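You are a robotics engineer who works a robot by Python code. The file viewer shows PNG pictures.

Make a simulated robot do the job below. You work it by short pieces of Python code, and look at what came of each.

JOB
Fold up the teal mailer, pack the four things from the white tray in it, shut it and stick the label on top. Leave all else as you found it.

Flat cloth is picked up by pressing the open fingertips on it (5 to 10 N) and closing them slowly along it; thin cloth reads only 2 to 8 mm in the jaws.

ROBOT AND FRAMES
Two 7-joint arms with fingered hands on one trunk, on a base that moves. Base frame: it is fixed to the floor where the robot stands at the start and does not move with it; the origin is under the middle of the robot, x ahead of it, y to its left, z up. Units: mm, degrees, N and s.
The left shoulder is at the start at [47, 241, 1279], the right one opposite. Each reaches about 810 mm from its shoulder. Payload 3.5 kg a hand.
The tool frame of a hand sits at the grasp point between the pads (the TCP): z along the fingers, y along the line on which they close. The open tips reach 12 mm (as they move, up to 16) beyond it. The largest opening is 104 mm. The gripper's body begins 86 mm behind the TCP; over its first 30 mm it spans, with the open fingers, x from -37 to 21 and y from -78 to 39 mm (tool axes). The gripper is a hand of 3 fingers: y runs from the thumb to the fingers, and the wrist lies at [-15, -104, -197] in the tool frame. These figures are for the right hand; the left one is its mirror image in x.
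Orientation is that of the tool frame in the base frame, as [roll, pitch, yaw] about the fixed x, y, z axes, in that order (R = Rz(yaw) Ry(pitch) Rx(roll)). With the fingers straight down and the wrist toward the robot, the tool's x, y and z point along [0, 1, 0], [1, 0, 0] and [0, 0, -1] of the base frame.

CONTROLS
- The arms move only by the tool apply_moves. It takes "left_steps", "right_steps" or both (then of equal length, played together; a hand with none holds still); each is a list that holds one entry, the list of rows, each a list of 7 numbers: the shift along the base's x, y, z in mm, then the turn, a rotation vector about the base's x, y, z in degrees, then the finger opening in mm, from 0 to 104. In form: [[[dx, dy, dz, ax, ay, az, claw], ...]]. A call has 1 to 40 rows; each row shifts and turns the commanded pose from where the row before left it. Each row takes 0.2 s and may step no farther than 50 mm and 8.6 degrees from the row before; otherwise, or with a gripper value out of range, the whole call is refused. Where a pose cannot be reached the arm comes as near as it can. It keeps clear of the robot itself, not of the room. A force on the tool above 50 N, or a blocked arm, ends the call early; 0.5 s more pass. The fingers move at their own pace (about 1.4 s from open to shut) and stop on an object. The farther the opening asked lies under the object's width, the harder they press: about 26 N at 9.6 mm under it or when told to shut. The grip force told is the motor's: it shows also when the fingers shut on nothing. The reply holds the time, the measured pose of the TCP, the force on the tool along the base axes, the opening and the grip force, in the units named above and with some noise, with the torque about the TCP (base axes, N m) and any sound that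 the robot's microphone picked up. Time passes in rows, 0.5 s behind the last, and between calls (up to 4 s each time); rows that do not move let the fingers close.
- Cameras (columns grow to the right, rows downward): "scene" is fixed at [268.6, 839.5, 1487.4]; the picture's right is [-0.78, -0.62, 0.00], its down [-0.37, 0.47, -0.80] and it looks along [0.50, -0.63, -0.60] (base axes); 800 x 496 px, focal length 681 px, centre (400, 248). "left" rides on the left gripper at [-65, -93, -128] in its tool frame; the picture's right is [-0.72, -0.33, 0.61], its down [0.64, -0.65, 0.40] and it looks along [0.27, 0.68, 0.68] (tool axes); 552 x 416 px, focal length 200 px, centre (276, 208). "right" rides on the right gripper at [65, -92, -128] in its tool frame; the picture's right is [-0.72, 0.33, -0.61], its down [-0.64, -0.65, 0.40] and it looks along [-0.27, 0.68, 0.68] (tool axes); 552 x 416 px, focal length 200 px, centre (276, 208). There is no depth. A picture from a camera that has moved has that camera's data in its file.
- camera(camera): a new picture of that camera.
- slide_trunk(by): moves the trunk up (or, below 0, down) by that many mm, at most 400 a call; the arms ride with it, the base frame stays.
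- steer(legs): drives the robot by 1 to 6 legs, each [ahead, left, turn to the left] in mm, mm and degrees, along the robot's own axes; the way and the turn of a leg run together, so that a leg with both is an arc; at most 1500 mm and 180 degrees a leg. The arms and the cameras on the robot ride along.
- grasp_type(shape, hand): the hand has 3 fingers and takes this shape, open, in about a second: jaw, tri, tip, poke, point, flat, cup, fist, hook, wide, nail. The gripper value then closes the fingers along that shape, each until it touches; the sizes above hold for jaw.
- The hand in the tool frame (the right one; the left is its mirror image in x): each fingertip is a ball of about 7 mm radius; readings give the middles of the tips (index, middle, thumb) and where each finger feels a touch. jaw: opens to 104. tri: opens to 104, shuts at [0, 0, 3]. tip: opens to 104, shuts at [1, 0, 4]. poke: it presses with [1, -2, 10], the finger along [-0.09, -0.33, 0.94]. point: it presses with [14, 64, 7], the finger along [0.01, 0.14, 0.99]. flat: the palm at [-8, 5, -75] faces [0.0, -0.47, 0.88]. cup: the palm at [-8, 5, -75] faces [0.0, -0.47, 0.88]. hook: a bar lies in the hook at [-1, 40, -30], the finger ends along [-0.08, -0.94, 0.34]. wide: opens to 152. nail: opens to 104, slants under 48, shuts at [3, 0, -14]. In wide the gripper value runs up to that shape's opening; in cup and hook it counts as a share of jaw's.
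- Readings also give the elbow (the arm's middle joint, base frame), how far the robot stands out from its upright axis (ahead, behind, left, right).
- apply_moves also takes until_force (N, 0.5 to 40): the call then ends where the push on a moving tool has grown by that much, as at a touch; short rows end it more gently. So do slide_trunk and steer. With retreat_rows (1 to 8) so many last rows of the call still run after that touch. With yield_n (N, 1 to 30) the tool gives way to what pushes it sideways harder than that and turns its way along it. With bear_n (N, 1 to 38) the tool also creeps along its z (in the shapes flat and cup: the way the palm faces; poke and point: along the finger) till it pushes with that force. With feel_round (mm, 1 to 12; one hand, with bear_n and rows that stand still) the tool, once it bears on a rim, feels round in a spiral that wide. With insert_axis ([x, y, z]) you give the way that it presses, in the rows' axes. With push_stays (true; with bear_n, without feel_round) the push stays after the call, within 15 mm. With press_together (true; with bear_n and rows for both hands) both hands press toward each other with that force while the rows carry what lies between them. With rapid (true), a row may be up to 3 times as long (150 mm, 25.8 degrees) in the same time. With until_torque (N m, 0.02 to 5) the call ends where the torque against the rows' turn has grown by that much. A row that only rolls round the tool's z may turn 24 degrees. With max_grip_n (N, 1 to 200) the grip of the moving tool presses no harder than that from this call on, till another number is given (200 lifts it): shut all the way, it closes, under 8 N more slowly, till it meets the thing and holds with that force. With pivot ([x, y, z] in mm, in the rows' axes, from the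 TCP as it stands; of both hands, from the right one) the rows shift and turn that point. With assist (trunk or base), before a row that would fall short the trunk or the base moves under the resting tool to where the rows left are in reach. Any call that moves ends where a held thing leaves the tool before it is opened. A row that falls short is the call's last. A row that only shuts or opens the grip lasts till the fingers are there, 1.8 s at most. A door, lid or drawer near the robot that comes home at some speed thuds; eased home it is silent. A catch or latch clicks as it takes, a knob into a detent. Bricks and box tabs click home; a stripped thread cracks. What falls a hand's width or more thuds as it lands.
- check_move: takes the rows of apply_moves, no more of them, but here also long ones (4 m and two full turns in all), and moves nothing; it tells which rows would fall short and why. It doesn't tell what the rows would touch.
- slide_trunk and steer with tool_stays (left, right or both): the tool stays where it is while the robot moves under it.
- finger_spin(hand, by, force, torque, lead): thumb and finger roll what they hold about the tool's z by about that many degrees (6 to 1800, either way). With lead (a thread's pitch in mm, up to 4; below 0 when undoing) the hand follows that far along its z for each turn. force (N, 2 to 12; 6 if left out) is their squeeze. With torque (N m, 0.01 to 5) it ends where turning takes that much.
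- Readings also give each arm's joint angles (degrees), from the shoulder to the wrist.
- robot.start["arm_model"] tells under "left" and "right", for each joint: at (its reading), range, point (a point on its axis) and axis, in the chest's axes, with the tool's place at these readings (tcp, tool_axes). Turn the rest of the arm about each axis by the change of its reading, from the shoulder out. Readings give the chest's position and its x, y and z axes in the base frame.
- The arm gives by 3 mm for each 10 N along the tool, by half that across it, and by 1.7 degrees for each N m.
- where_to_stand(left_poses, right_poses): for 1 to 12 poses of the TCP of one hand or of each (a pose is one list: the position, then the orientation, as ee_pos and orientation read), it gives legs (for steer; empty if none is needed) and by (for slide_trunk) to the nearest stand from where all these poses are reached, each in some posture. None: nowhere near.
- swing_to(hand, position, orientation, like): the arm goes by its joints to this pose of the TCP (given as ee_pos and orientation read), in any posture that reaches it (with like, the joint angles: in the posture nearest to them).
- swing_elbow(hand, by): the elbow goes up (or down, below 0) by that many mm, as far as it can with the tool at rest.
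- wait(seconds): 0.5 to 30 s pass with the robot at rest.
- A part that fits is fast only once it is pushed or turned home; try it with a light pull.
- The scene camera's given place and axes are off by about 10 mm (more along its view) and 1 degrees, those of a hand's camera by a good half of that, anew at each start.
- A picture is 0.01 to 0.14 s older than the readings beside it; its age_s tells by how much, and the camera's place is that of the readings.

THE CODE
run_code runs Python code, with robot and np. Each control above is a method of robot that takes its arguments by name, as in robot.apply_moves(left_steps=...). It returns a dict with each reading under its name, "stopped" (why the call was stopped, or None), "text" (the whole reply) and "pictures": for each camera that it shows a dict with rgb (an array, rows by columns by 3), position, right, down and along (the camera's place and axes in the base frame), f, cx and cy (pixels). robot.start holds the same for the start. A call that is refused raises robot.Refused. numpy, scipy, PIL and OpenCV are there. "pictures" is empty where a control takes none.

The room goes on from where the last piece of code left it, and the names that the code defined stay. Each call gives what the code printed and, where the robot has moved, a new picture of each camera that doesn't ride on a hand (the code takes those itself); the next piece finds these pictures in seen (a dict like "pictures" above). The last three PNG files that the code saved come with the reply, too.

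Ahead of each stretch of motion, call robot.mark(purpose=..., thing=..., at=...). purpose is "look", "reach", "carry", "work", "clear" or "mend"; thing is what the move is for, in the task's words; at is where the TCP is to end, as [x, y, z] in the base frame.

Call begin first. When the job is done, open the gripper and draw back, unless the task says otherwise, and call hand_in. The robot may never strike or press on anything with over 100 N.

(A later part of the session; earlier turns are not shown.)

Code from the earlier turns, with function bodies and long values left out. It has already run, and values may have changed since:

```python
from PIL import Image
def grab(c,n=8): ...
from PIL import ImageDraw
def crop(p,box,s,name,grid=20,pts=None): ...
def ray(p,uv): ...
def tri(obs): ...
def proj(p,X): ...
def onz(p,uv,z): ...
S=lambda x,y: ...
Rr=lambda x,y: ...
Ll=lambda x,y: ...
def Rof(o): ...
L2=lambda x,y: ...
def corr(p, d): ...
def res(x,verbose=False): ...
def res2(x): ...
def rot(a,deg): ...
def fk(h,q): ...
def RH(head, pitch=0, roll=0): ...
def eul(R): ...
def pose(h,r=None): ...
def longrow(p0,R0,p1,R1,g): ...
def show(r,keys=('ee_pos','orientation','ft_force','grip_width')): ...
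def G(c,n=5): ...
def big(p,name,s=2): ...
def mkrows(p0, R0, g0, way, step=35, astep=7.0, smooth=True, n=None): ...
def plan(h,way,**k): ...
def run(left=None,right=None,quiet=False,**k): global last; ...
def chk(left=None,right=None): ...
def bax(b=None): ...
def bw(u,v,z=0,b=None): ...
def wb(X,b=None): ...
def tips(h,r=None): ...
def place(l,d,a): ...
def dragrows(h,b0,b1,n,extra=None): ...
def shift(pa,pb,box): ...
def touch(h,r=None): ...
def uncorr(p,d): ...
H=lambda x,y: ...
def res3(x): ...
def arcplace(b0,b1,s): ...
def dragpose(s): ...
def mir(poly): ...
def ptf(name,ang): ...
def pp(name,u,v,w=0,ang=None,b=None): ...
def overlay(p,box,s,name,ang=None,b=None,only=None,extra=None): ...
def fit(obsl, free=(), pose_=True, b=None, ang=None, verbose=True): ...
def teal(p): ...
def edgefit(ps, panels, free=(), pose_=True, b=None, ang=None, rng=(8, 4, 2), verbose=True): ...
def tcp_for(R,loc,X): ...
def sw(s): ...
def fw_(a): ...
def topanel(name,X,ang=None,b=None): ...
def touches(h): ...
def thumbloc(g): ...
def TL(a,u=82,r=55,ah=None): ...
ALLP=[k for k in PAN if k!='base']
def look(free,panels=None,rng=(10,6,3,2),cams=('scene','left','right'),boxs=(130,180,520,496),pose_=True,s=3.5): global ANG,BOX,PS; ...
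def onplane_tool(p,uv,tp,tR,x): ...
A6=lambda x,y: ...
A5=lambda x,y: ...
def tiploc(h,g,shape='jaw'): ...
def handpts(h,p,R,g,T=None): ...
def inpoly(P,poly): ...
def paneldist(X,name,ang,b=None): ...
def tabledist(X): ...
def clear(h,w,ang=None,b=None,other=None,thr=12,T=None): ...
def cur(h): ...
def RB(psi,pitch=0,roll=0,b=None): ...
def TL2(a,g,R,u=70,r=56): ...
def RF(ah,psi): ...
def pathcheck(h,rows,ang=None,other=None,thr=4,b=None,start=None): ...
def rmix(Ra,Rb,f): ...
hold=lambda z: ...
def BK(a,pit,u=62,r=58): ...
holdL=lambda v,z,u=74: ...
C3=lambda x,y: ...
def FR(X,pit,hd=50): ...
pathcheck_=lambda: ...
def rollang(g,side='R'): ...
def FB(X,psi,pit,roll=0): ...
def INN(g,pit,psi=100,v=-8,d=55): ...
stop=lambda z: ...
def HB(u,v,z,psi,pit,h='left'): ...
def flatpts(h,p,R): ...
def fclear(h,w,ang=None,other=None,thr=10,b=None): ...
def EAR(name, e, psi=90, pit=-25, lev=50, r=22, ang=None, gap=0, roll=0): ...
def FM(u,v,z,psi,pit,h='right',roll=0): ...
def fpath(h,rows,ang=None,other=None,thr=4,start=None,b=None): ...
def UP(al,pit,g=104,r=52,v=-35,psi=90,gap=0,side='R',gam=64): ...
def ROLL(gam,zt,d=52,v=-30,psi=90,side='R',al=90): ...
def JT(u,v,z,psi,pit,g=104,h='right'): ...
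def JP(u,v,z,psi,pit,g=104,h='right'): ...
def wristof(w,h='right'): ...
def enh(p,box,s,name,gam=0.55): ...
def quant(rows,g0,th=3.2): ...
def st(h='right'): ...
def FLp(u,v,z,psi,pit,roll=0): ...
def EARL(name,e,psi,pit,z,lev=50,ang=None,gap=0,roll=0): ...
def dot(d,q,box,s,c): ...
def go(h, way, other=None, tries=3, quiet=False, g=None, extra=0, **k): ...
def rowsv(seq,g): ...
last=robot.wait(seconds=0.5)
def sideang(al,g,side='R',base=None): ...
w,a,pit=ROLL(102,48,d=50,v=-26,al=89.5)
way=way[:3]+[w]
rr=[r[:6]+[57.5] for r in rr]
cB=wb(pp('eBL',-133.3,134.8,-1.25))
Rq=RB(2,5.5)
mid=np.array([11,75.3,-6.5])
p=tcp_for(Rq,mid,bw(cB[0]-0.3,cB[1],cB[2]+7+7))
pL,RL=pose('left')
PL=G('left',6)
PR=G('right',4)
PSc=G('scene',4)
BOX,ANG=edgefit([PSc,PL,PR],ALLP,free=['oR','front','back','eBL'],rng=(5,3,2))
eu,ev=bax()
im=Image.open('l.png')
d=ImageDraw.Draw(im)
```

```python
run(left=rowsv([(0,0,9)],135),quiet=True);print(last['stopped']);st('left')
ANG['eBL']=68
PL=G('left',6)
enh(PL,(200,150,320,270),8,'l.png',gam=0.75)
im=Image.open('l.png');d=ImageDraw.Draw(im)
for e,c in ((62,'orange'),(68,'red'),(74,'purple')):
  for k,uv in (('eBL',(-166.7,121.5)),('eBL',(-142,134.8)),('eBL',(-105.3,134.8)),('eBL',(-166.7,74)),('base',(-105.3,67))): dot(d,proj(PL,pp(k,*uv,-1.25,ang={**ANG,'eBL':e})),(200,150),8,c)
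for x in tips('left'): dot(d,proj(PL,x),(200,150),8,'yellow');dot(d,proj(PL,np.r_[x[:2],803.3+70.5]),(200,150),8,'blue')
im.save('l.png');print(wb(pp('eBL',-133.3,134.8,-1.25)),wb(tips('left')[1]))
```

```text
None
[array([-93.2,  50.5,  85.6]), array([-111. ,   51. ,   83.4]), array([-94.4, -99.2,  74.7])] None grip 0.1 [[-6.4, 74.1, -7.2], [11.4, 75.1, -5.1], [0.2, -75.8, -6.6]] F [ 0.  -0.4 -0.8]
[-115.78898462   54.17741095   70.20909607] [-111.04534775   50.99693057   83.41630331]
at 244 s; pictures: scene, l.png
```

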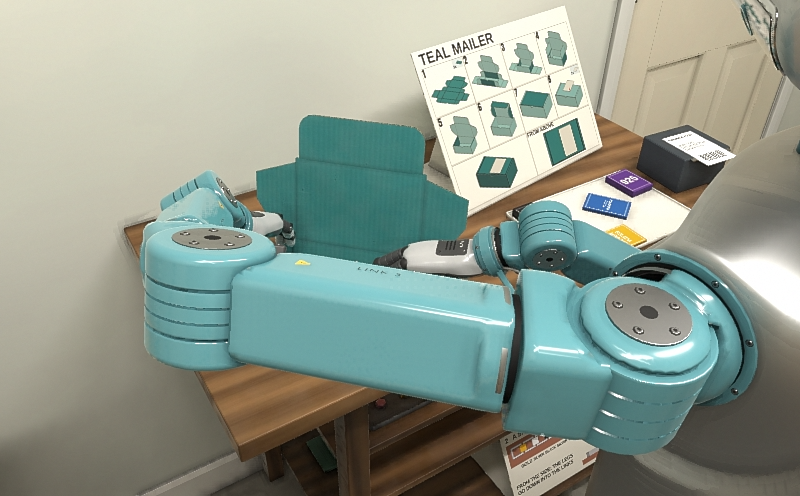

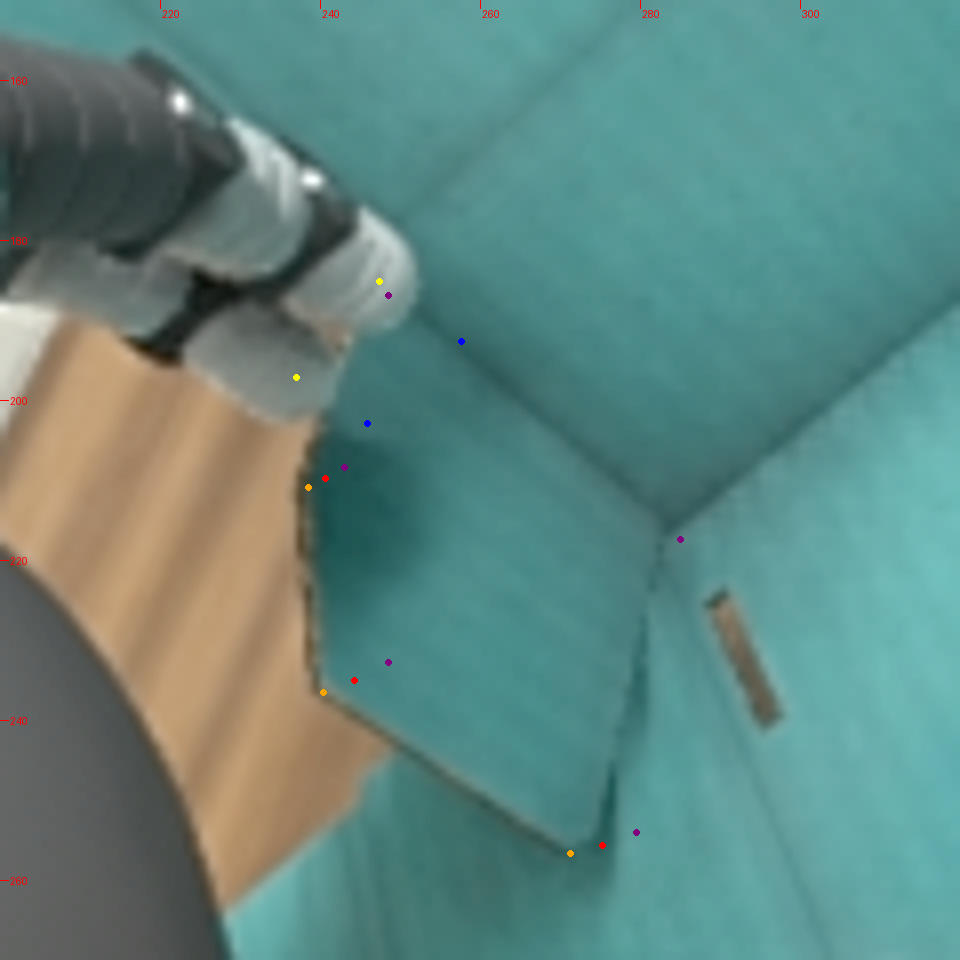

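```python
import inspect
ANG['eBL']=63.5
look(None)
print(last['text'])
st('left');st('right')
```

```text
time_s: 243.7
left_ee_pos: [883.3, 370.7, 876.6]
left_orientation: [176.1, 0.4, 27.0]
left_ft_force: [-0.2, 0.4, -0.8]
left_ft_torque: [0.01, 0.03, -0.01]
left_grip_width: 134.3
left_grip_force: 0.1
left_shape: wide
left_fingertips: [[-6.4, 74.1, -7.2], [11.4, 75.1, -5.1], [0.2, -75.8, -6.6]]
left_joint angles: [105.5, 45.4, -115.4, 74.9, -52.9, 35.0, 139.3]
left_elbow: [625.3, 629.3, 1154.7]
right_ee_pos: [708.2, 290.1, 866.0]
right_orientation: [155.3, 0.0, 117.0]
right_ft_force: [-0.5, 0.5, 1.2]
right_ft_torque: [0.03, -0.05, 0.0]
right_grip_width: 58.4
right_grip_force: 0.0
right_shape: jaw
right_fingertips: [[5.8, 36.1, 3.1], [-10.7, 35.3, 4.1], [-0.2, -35.3, 3.0]]
right_touch: [[6.0, 31.9, 10.0], [-9.6, 36.1, 12.1], -]
right_joint angles: [33.6, 0.0, -52.8, 109.3, -0.2, -63.9, 21.3]
right_elbow: [386.8, 10.3, 877.8]
left joints allow a turn about the tool's z of: [40.0, -20.0]
trunk travel left (down, up): [-244.0, 510.0]
robot x, y, heading: [218.0, 272.3, -12.9]
stands out: [695.0, 240.0, 509.0, 305.0]
chest position: [282.6, 259.5, 1150.3]
chest axes: [[0.9598, -0.2184, -0.1764], [0.2219, 0.9751, 0.0], [0.172, -0.0391, 0.9843]]
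[array([-93.2,  50.5,  85.6]), array([-111. ,   51. ,   83.4]), array([-94.4, -99.2,  74.7])] None grip 0.1 [[-6.4, 74.1, -7.2], [11.4, 75.1, -5.1], [0.2, -75.8, -6.6]] F [ 0.  -0.4 -0.8]
[array([ 62., -31.,  75.]), array([ 61.7, -14.5,  73.7]), array([126.6, -22.6,  45.2])] [[6.0, 31.9, 10.0], [-9.6, 36.1, 12.1], None] grip 0.0 [[5.8, 36.1, 3.1], [-10.7, 35.3, 4.1], [-0.2, -35.3, 3.0]] F [ 0.2 -0.7  1.2]
at 244 s; pictures: a.png, l.png, r.png
```

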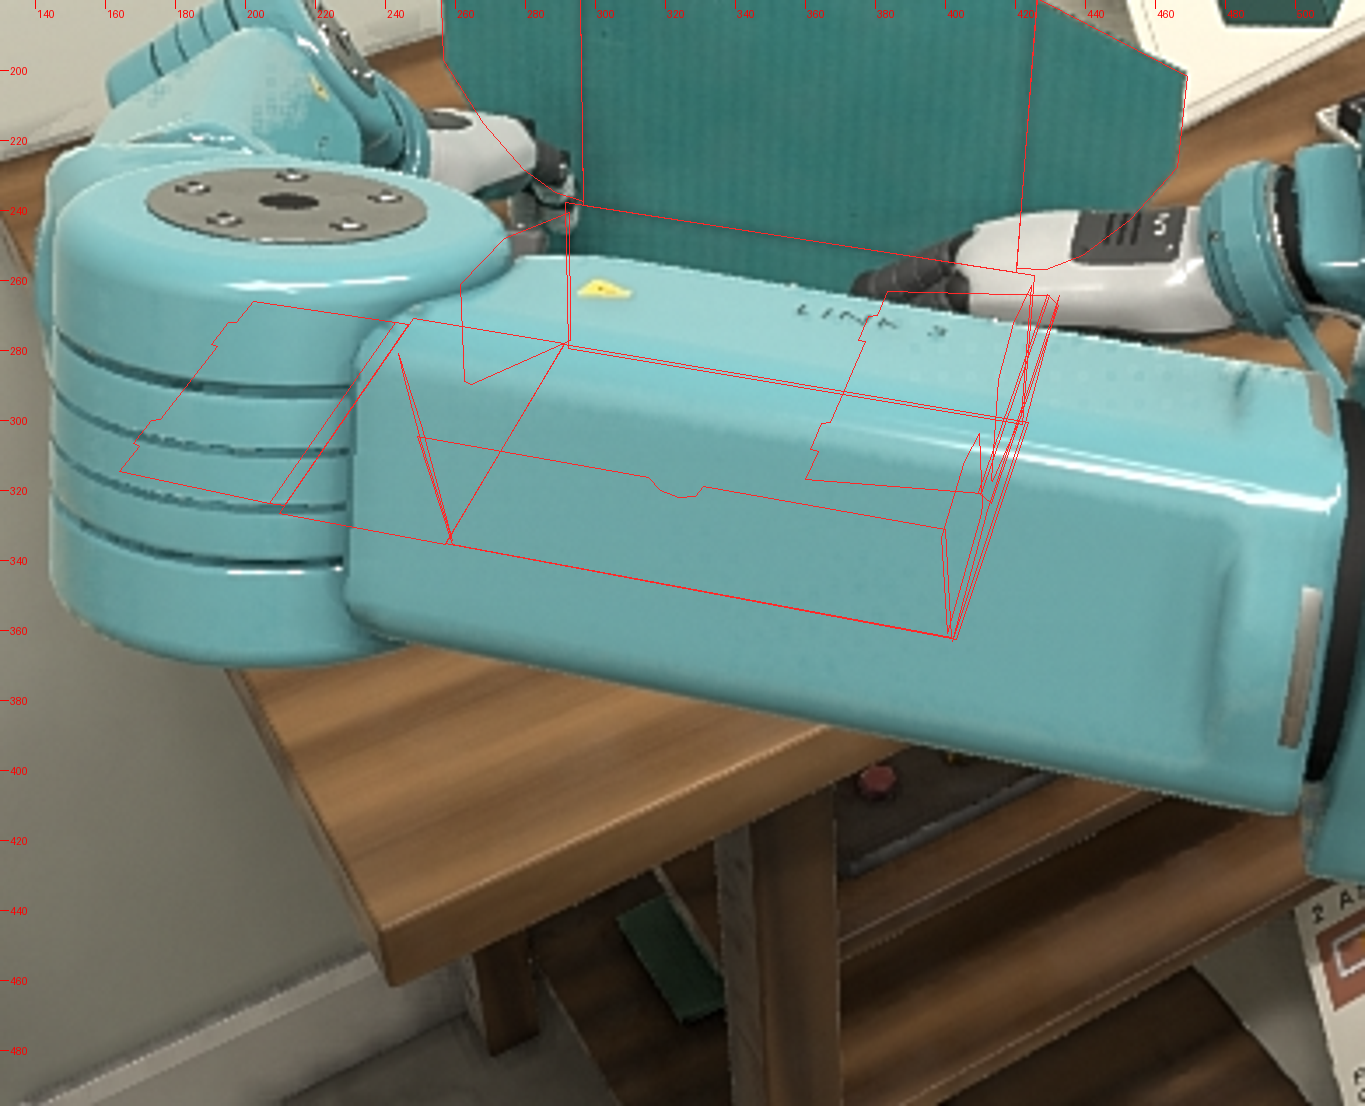

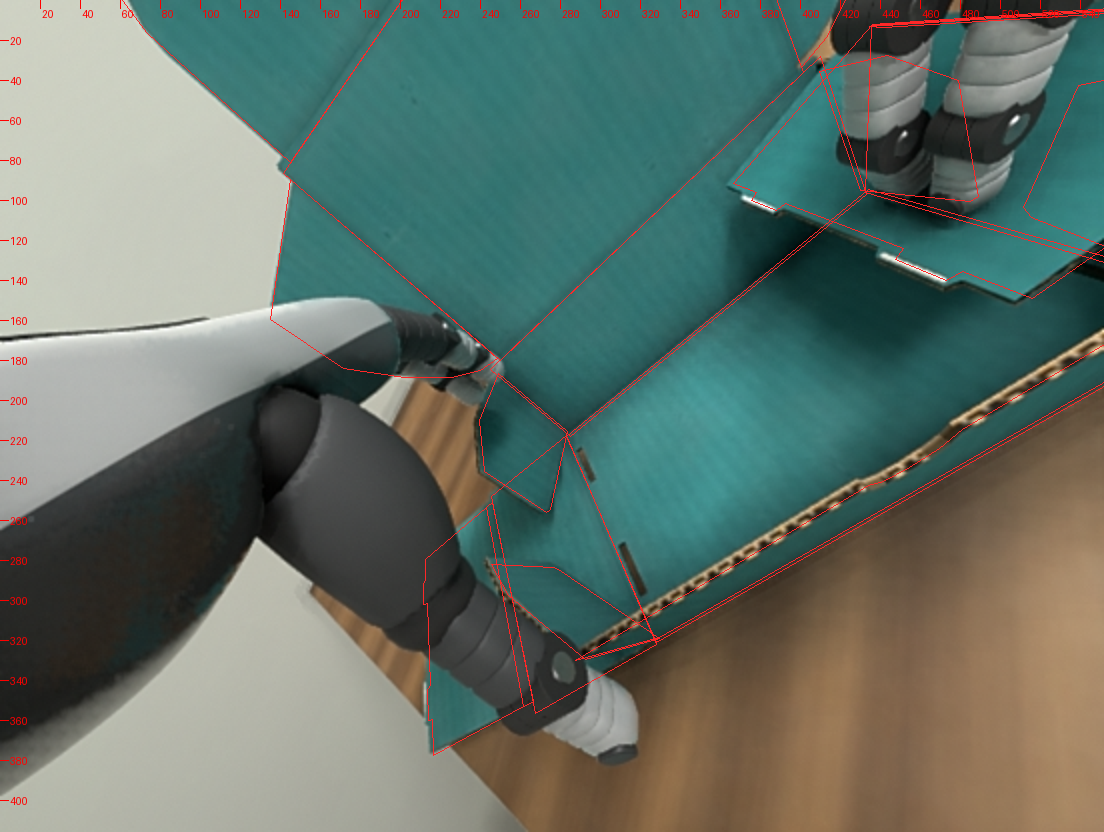

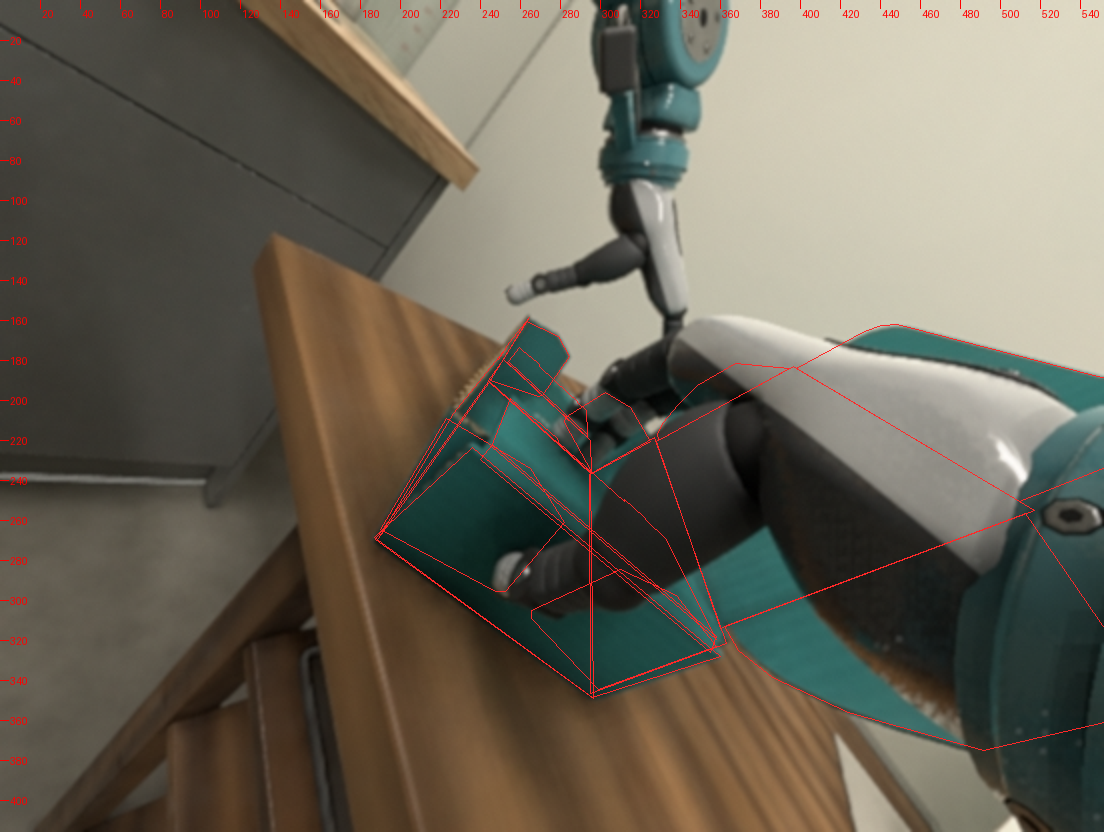

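```python
for s in (20,25,30,35): print(s, wb(pp('eBL',-105.3-s,134.8,-1.25)).round(1))
for bk,e in ((85,63.5),(92,63.5),(92,75),(92,85)):
    a=dict(ANG);a['back']=bk;a['eBL']=e
    print(bk,e,wb(pp('eBL',-105.3-28,134.8,-1.25,ang=a)).round(1), wb(pp('eBL',-166.7,74,-1.25,ang=a)).round(1))
enh(PS['left'],(190,130,300,270),8,'l.png',0.8)
overlay(PS['left'],(190,130,300,270),8,'r.png',extra=tips('left'))
```

```text
20 [-114.2   62.1   68.7]
25 [-116.5   57.7   69.5]
30 [-118.7   53.3   70.4]
35 [-120.9   48.9   71.2]
85 63.5 [-117.8   47.9   68.5] [-132.7   12.9   10.5]
92 63.5 [-117.8   39.6   65.6] [-132.7   11.8    3.8]
92 75 [-112.5   37.6   65.6] [-121.2    7.5    3.7]
92 85 [-107.7   36.8   65.5] [-110.7    5.6    3.6]
at 244 s; pictures: l.png, r.png
```

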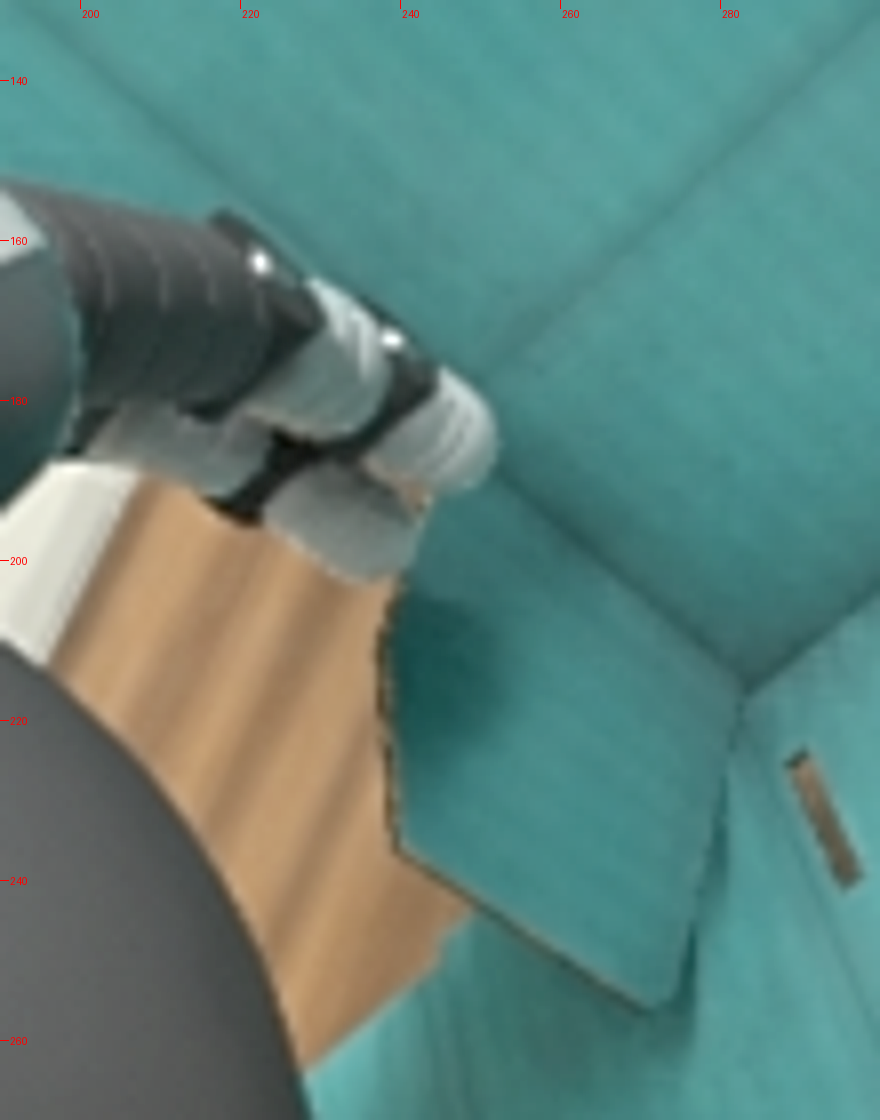

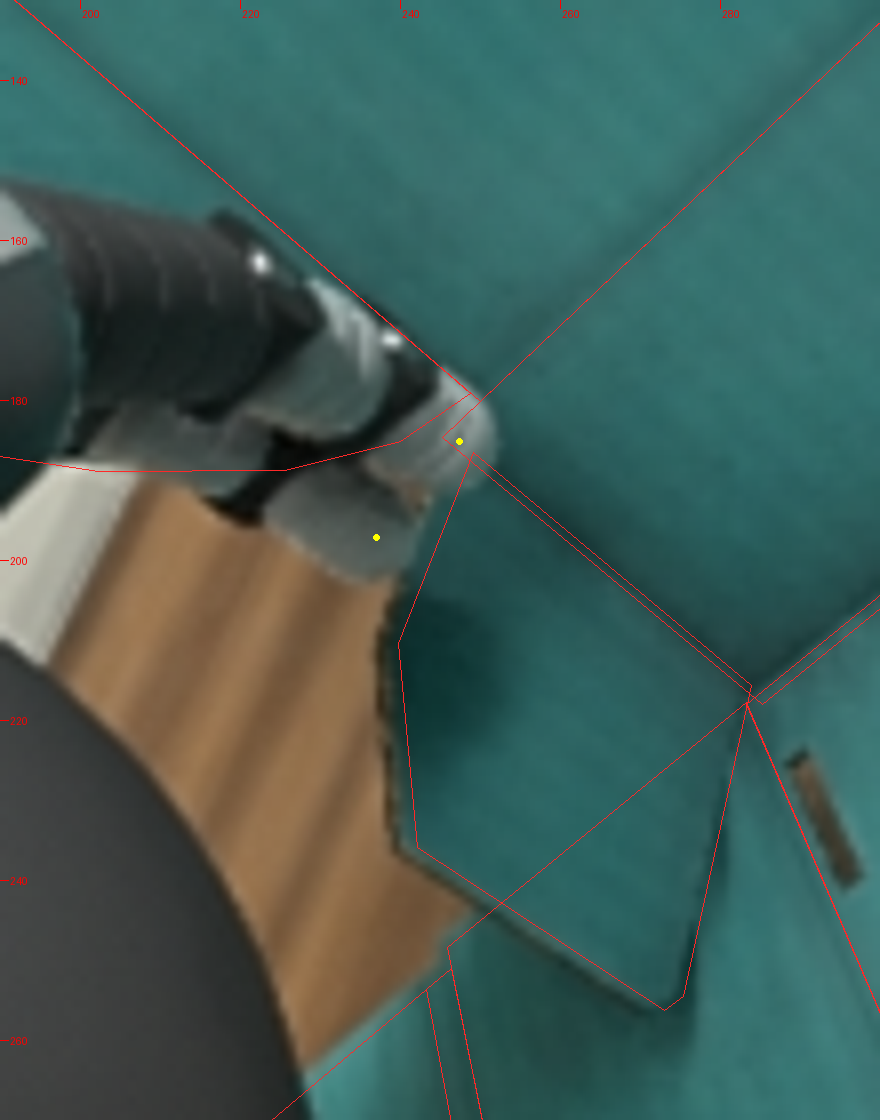

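```python
p,R=pose('left')
robot.mark(purpose='reach',thing='teal mailer (back-left ear, to hold the walls upright)',at=list(map(float,p-7.2*eu+2*ev+[0,0,-8.5])))
rows=rowsv([(-4.5,1.2,-1.5),(-2.7,0.8,-3),(0,0,-2.2),(0,0,-1.8),(0,0,0),(0,0,0)],135)
run(left=rows,quiet=True);print(last['stopped']);st('left')
p,R=pose('left')
print([None if t is None else (wb(t)-wb(c)).round(1) for t,c in zip(touches('left'),tips('left'))])
PL=G('left',2);enh(PL,(190,130,300,270),7,'l.png',0.8)
```

```text
None
[array([-100.4,   51.5,   79.3]), array([-117.5,   52.1,   77.8]), array([-101.3,  -98.1,   67.6])] [None, [9.0, 77.8, 1.1], None] grip 0.1 [[-6.4, 74.1, -7.2], [10.7, 75.3, -5.8], [0.2, -75.8, -6.6]] F [-0.1  0.4  1.7]
[None, array([ 1.6,  3.1, -6.7]), None]
at 245 s; pictures: scene, l.png
```

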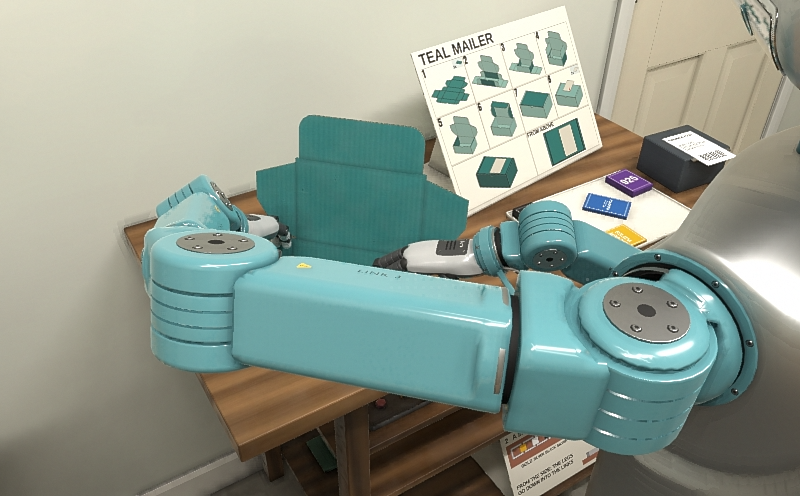

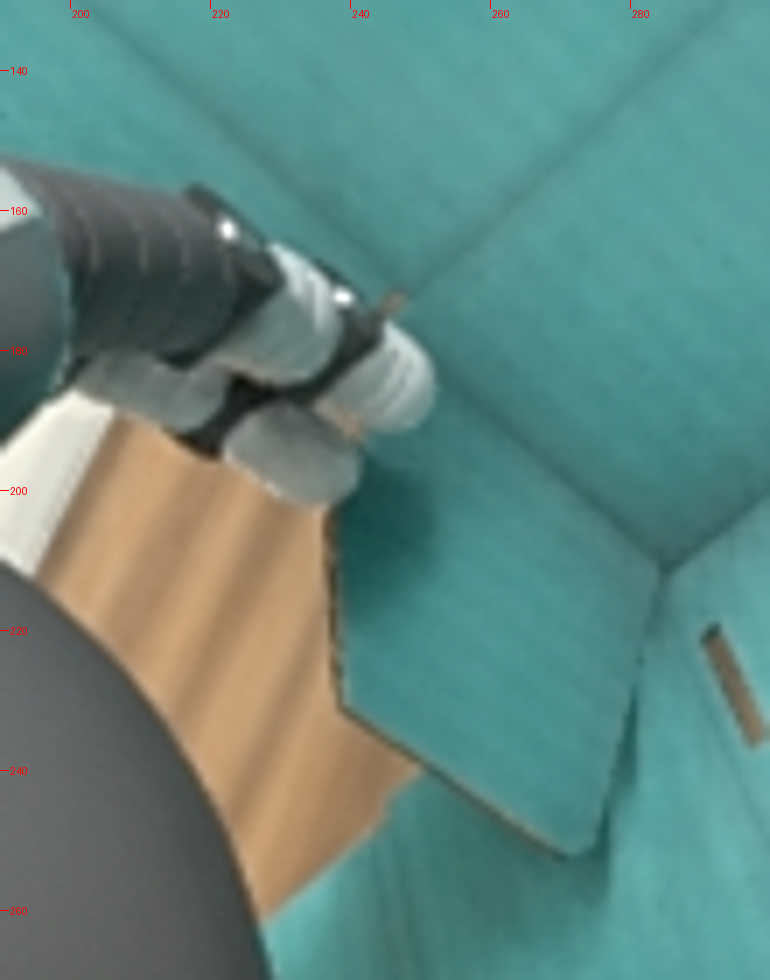

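```python
p,R=pose('left')
robot.mark(purpose='work',thing='teal mailer (hold front and back walls upright)',at=list(map(float,p+4*eu-14*ev+[0,0,-9])))
rows=rowsv([(0,0,-1.5)],135)+rowsv([(0.8,-2.8,-1.4)]*5+[(0,0,0)]*3,88)
run(left=rows,quiet=True,max_grip_n=10);print(last['stopped']);st('left')
print(wb(pose('left')[0])-wb(p))
print([None if t is None else (wb(t)-wb(c)).round(1) for t,c in zip(touches('left'),tips('left'))])
st('right')
look(None)
```

```text
None
[array([-98.9,   9.4,  65.6]), array([-116.7,   34.7,   74.4]), array([-100.6,  -94.1,   60.7])] [None, [7.6, 70.6, 6.9], None] grip 10.0 [[-5.7, 40.8, 5.0], [11.1, 67.6, -0.9], [0.0, -62.5, -1.7]] F [ 0.4 -0.4 15.9]
[ 0.94617034 -9.81604613 -0.6       ]
[None, array([ 3.3,  4. , -7.4]), None]
[array([ 64.2, -32.6,  74.9]), array([ 62.7, -15.5,  74. ]), array([128.2, -23.2,  45. ])] [None, [-6.4, 34.8, 11.7], None] grip 0.0 [[6.9, 35.6, 2.8], [-10.2, 36.1, 4.0], [-0.2, -35.3, 3.0]] F [-1.6 -0.3  0.5]
at 248 s; pictures: scene, a.png, l.png, r.png
```

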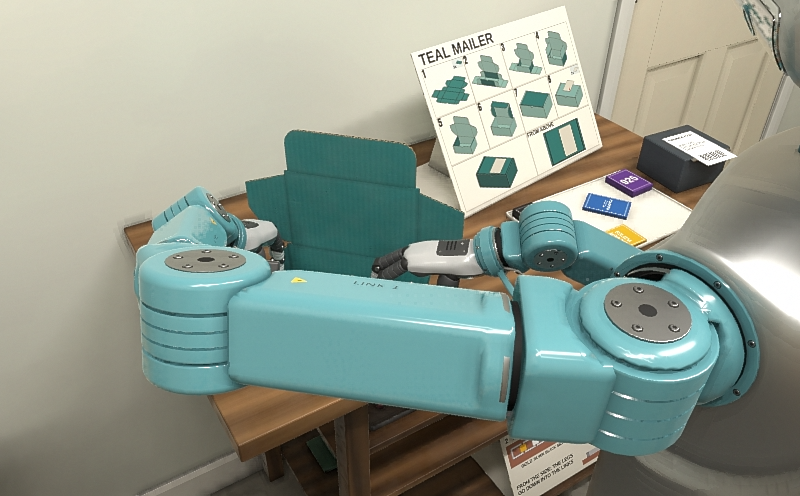

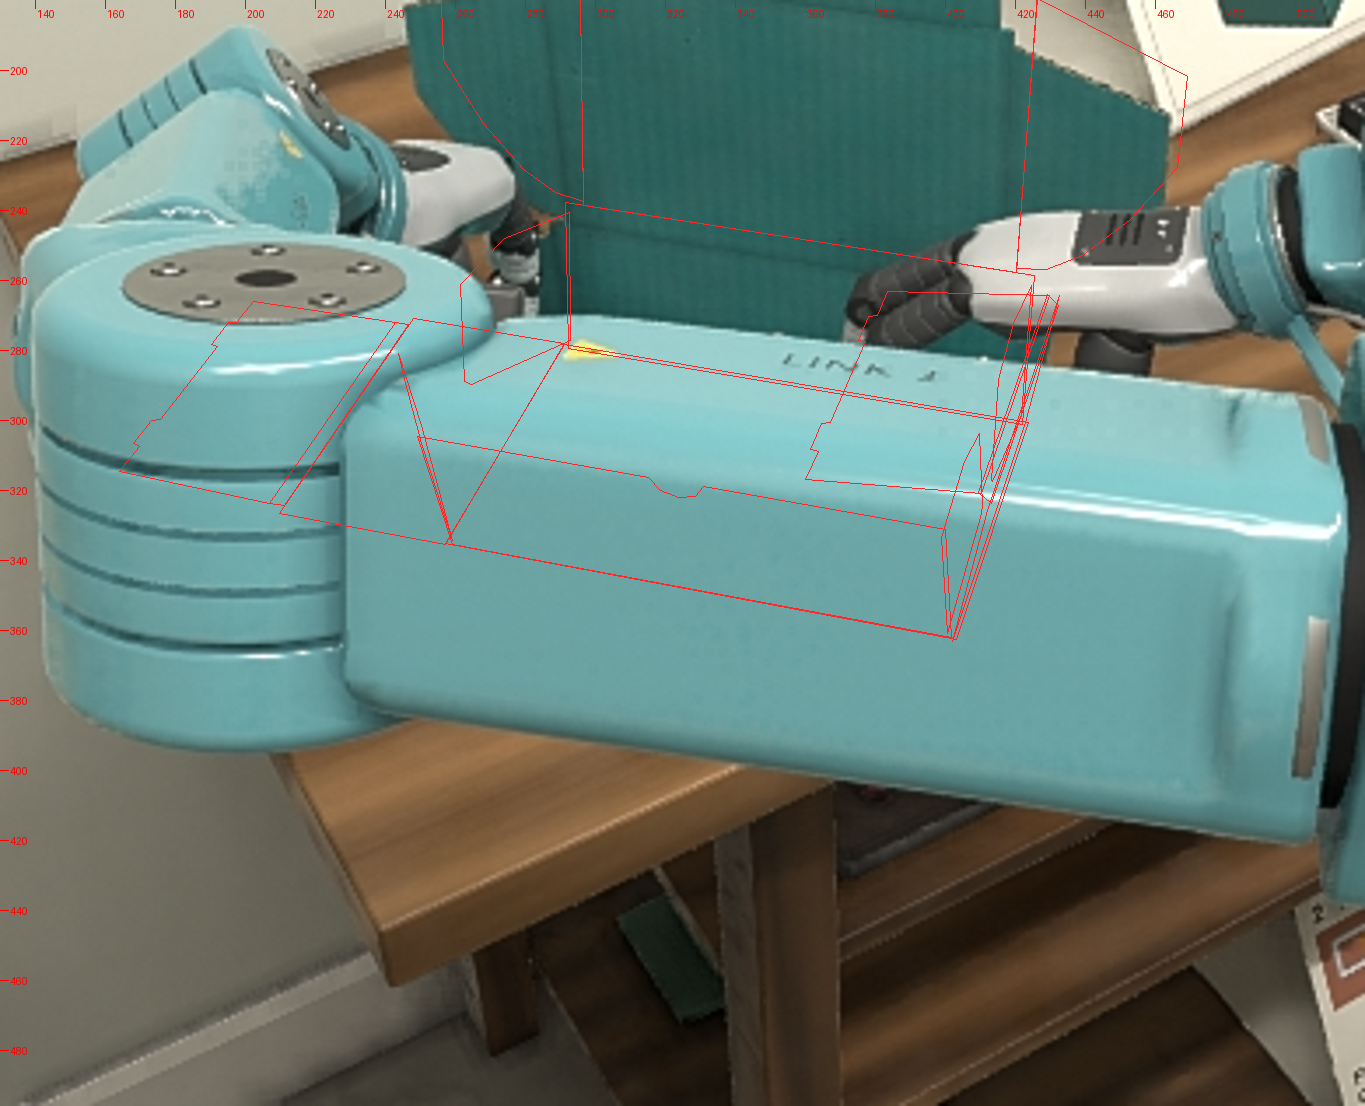

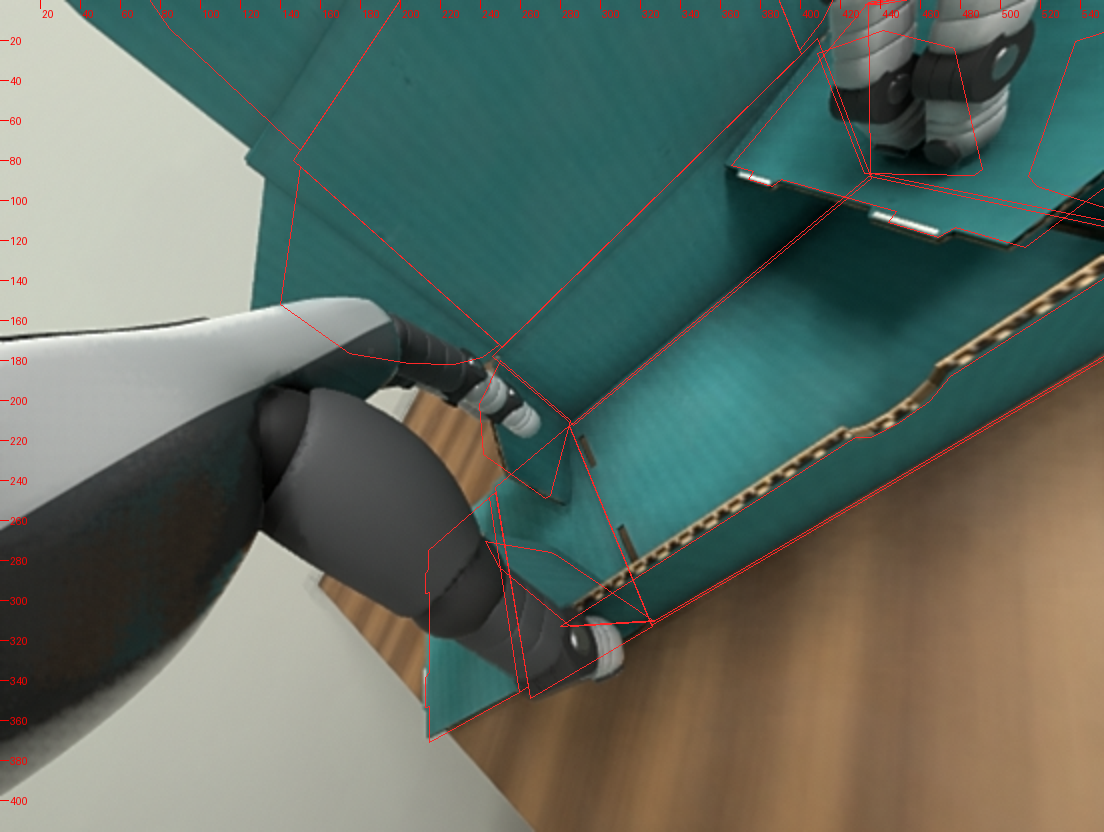

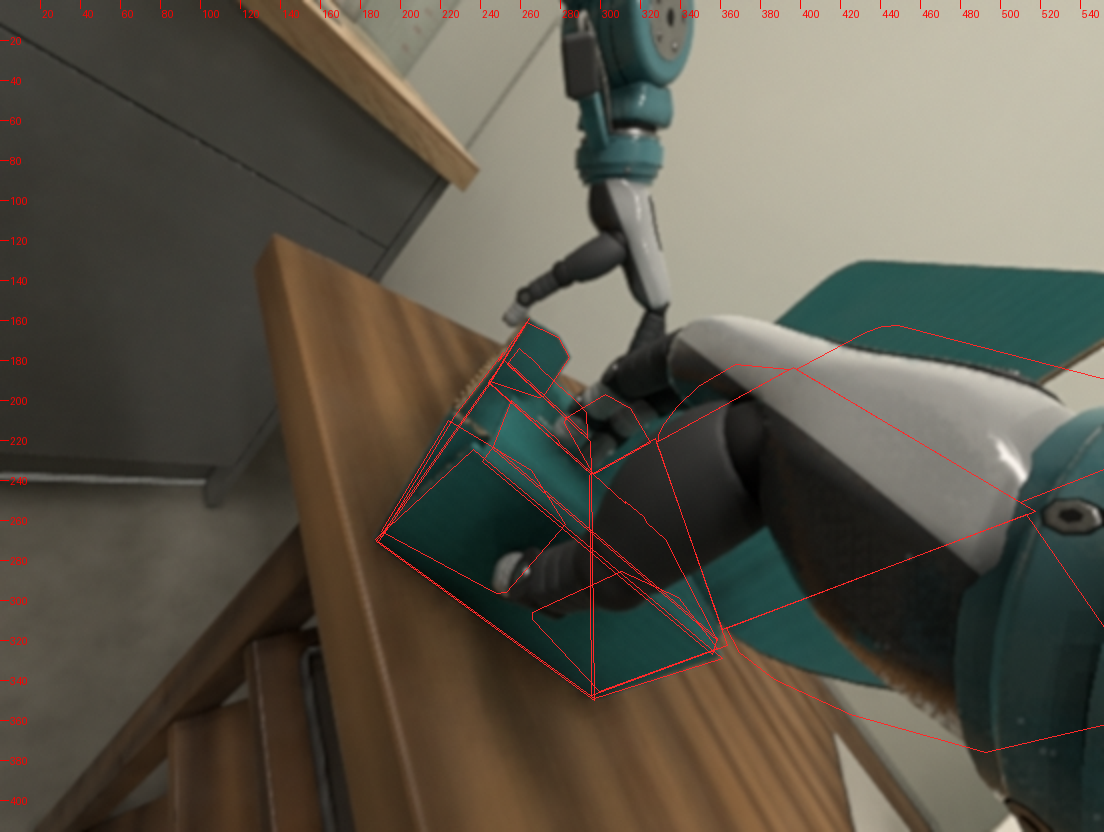

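```python
run(left=rowsv([(0,0,0)]*3,68),quiet=True,max_grip_n=10);print(last['stopped'],last['left_grip_width']);st('left')
print([None if t is None else (wb(t)-wb(c)).round(1) for t,c in zip(touches('left'),tips('left'))])
st('right')
ANG['back']=92;ANG['front']=88;ANG['eBL']=70
look(('front','back'),panels=['base','front','back','lid','tuck','wL','wR','oL','iL'],rng=(8,5,3,2))
```

```text
None 85.6
[array([-95.5,  -2.7,  67.9]), array([-113.3,   28.2,   73.3]), array([-99.2, -74. ,  58.5])] [None, [9.1, 60.2, 9.2], [0.2, -37.9, -0.5]] grip 9.8 [[-6.3, 25.8, 3.8], [10.5, 57.7, 2.1], [-0.2, -45.9, 5.0]] F [ 1.5  3.9 17.4]
[None, array([ 1.3,  3.3, -6.8]), array([-0.6,  7.3,  6.4])]
[array([ 63.8, -32.3,  76.3]), array([ 62.5, -15.1,  77. ]), array([127.7, -22.8,  46.3])] None grip 0.1 [[6.9, 35.6, 2.8], [-10.3, 36.4, 2.5], [-0.2, -35.3, 3.0]] F [ 1.1 -0.1  0.5]
edgefit [807.5 307.3 803.3] -65.76 {'front': np.float64(88.3), 'back': np.float64(91.7)} n [88, 130, 147] med 0.78
at 250 s; pictures: scene, a.png, l.png, r.png
```

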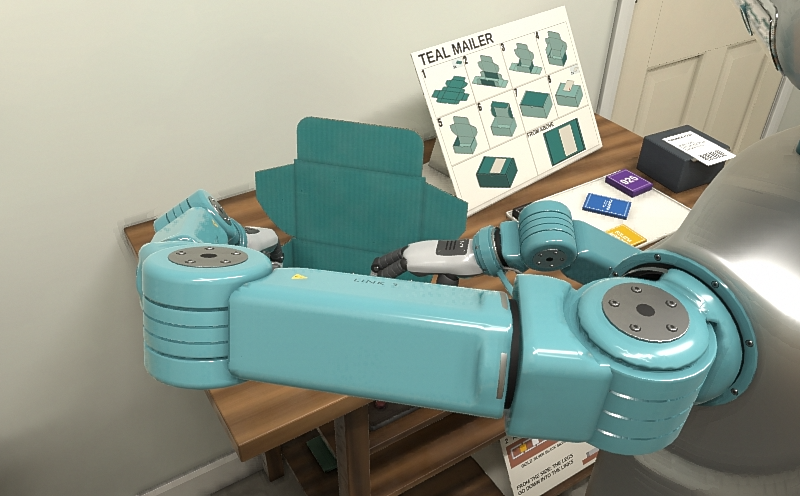

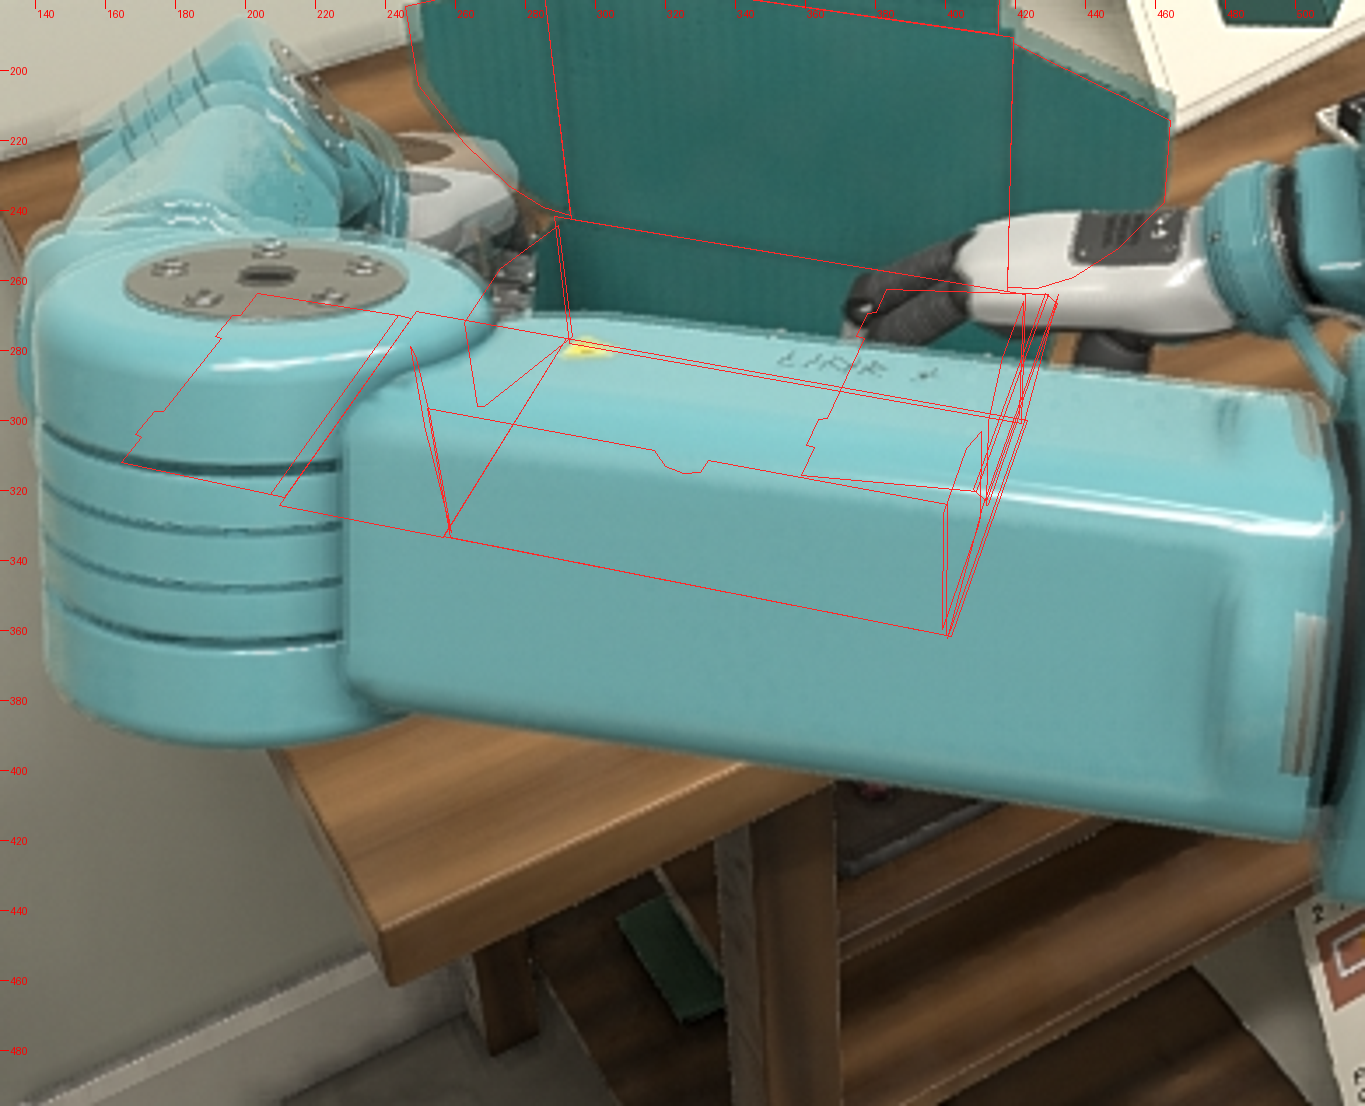

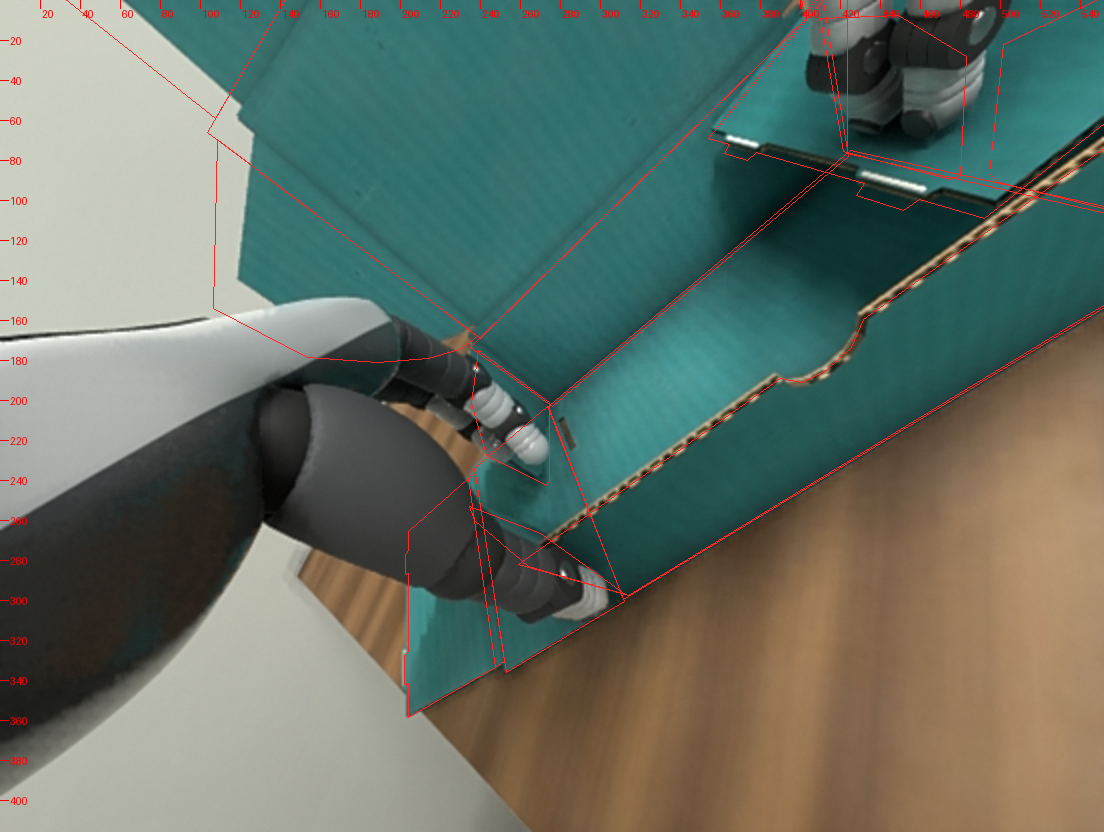

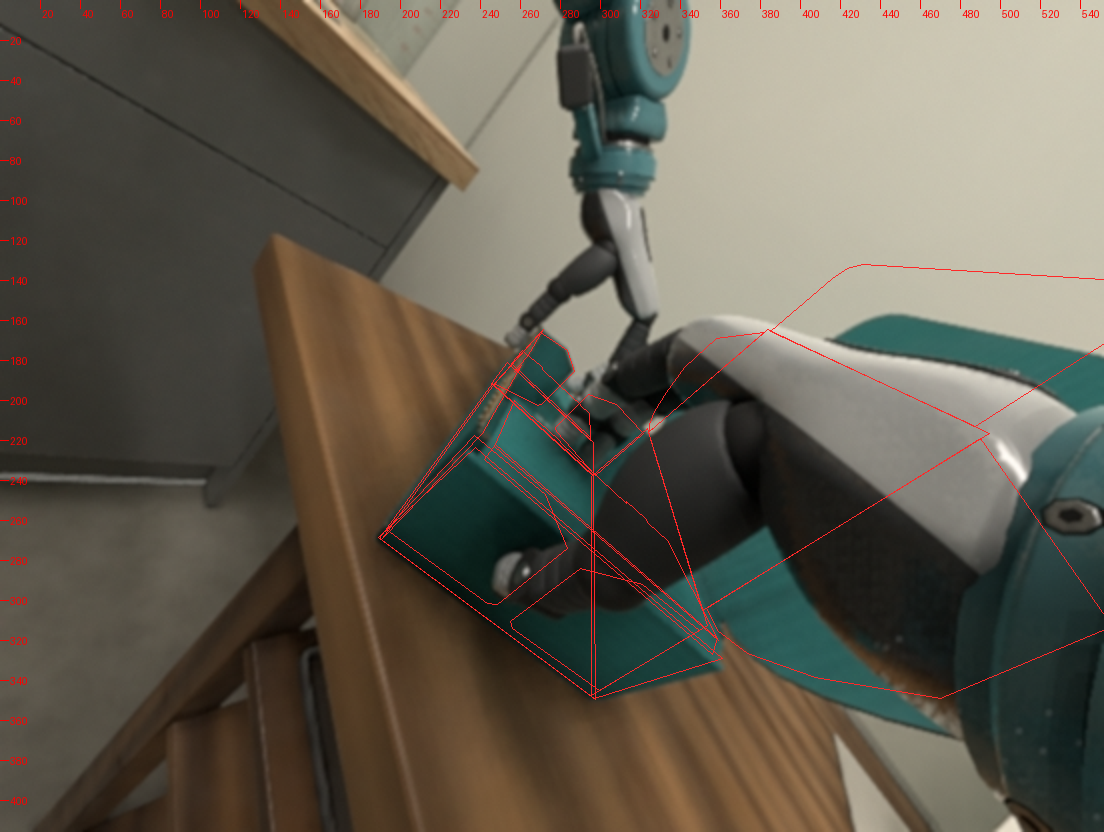

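```python
last=robot.wait(0.5);print(last['left_grip_width']);st('left')
print([None if t is None else (wb(t)-wb(c)).round(1) for t,c in zip(touches('left'),tips('left'))])
st('right')
ANG['back']=80
look(('front','back'),panels=['base','front','back','lid','tuck','wL','wR','oL','iL'],rng=(8,5,3,2))
enh(PS['left'],(190,130,330,320),6,'a.png',0.8)
```

```text
Traceback (most recent call last):
  File "code139", line 1, in <module>
    last=robot.wait(0.5);print(last['left_grip_width']);st('left')
TypeError: Robot.__getattr__.<locals>.call() takes 0 positional arguments but 1 was given
at 250 s; pictures: none, as the robot has not moved
```

```python
last=robot.wait(seconds=0.5);print(last['left_grip_width']);st('left')
print([None if t is None else (wb(t)-wb(c)).round(1) for t,c in zip(touches('left'),tips('left'))])
st('right')
ANG['back']=80
look(('front','back'),panels=['base','front','back','lid','tuck','wL','wR','oL','iL'],rng=(8,5,3,2))
enh(PS['left'],(190,130,330,320),6,'a.png',0.8)
```

```text
66.6
[array([-95.3,  -6.7,  53.5]), array([-112. ,   -0.4,   54.1]), array([-97.6, -80.5,  49.6])] None grip 0.1 [[-5.5, 31.3, 4.4], [10.9, 38.4, 4.1], [0.2, -42.4, 3.2]] F [-0.3  0.5 -0.4]
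[]
[array([ 64.9, -34.3,  75.7]), array([ 62.5, -16.9,  75.3]), array([128.7, -24.1,  45.7])] [None, [-8.8, 35.5, 12.1], None] grip 0.2 [[6.9, 35.6, 2.8], [-10.6, 36.8, 3.9], [-0.2, -35.3, 3.0]] F [-0.3  0.3  1.2]
edgefit [808.1 306.  803.3] -66.6 {'front': np.float64(82.7), 'back': np.float64(82.3)} n [103, 155, 170] med 0.51
at 251 s; pictures: scene, l.png, r.png, a.png
```

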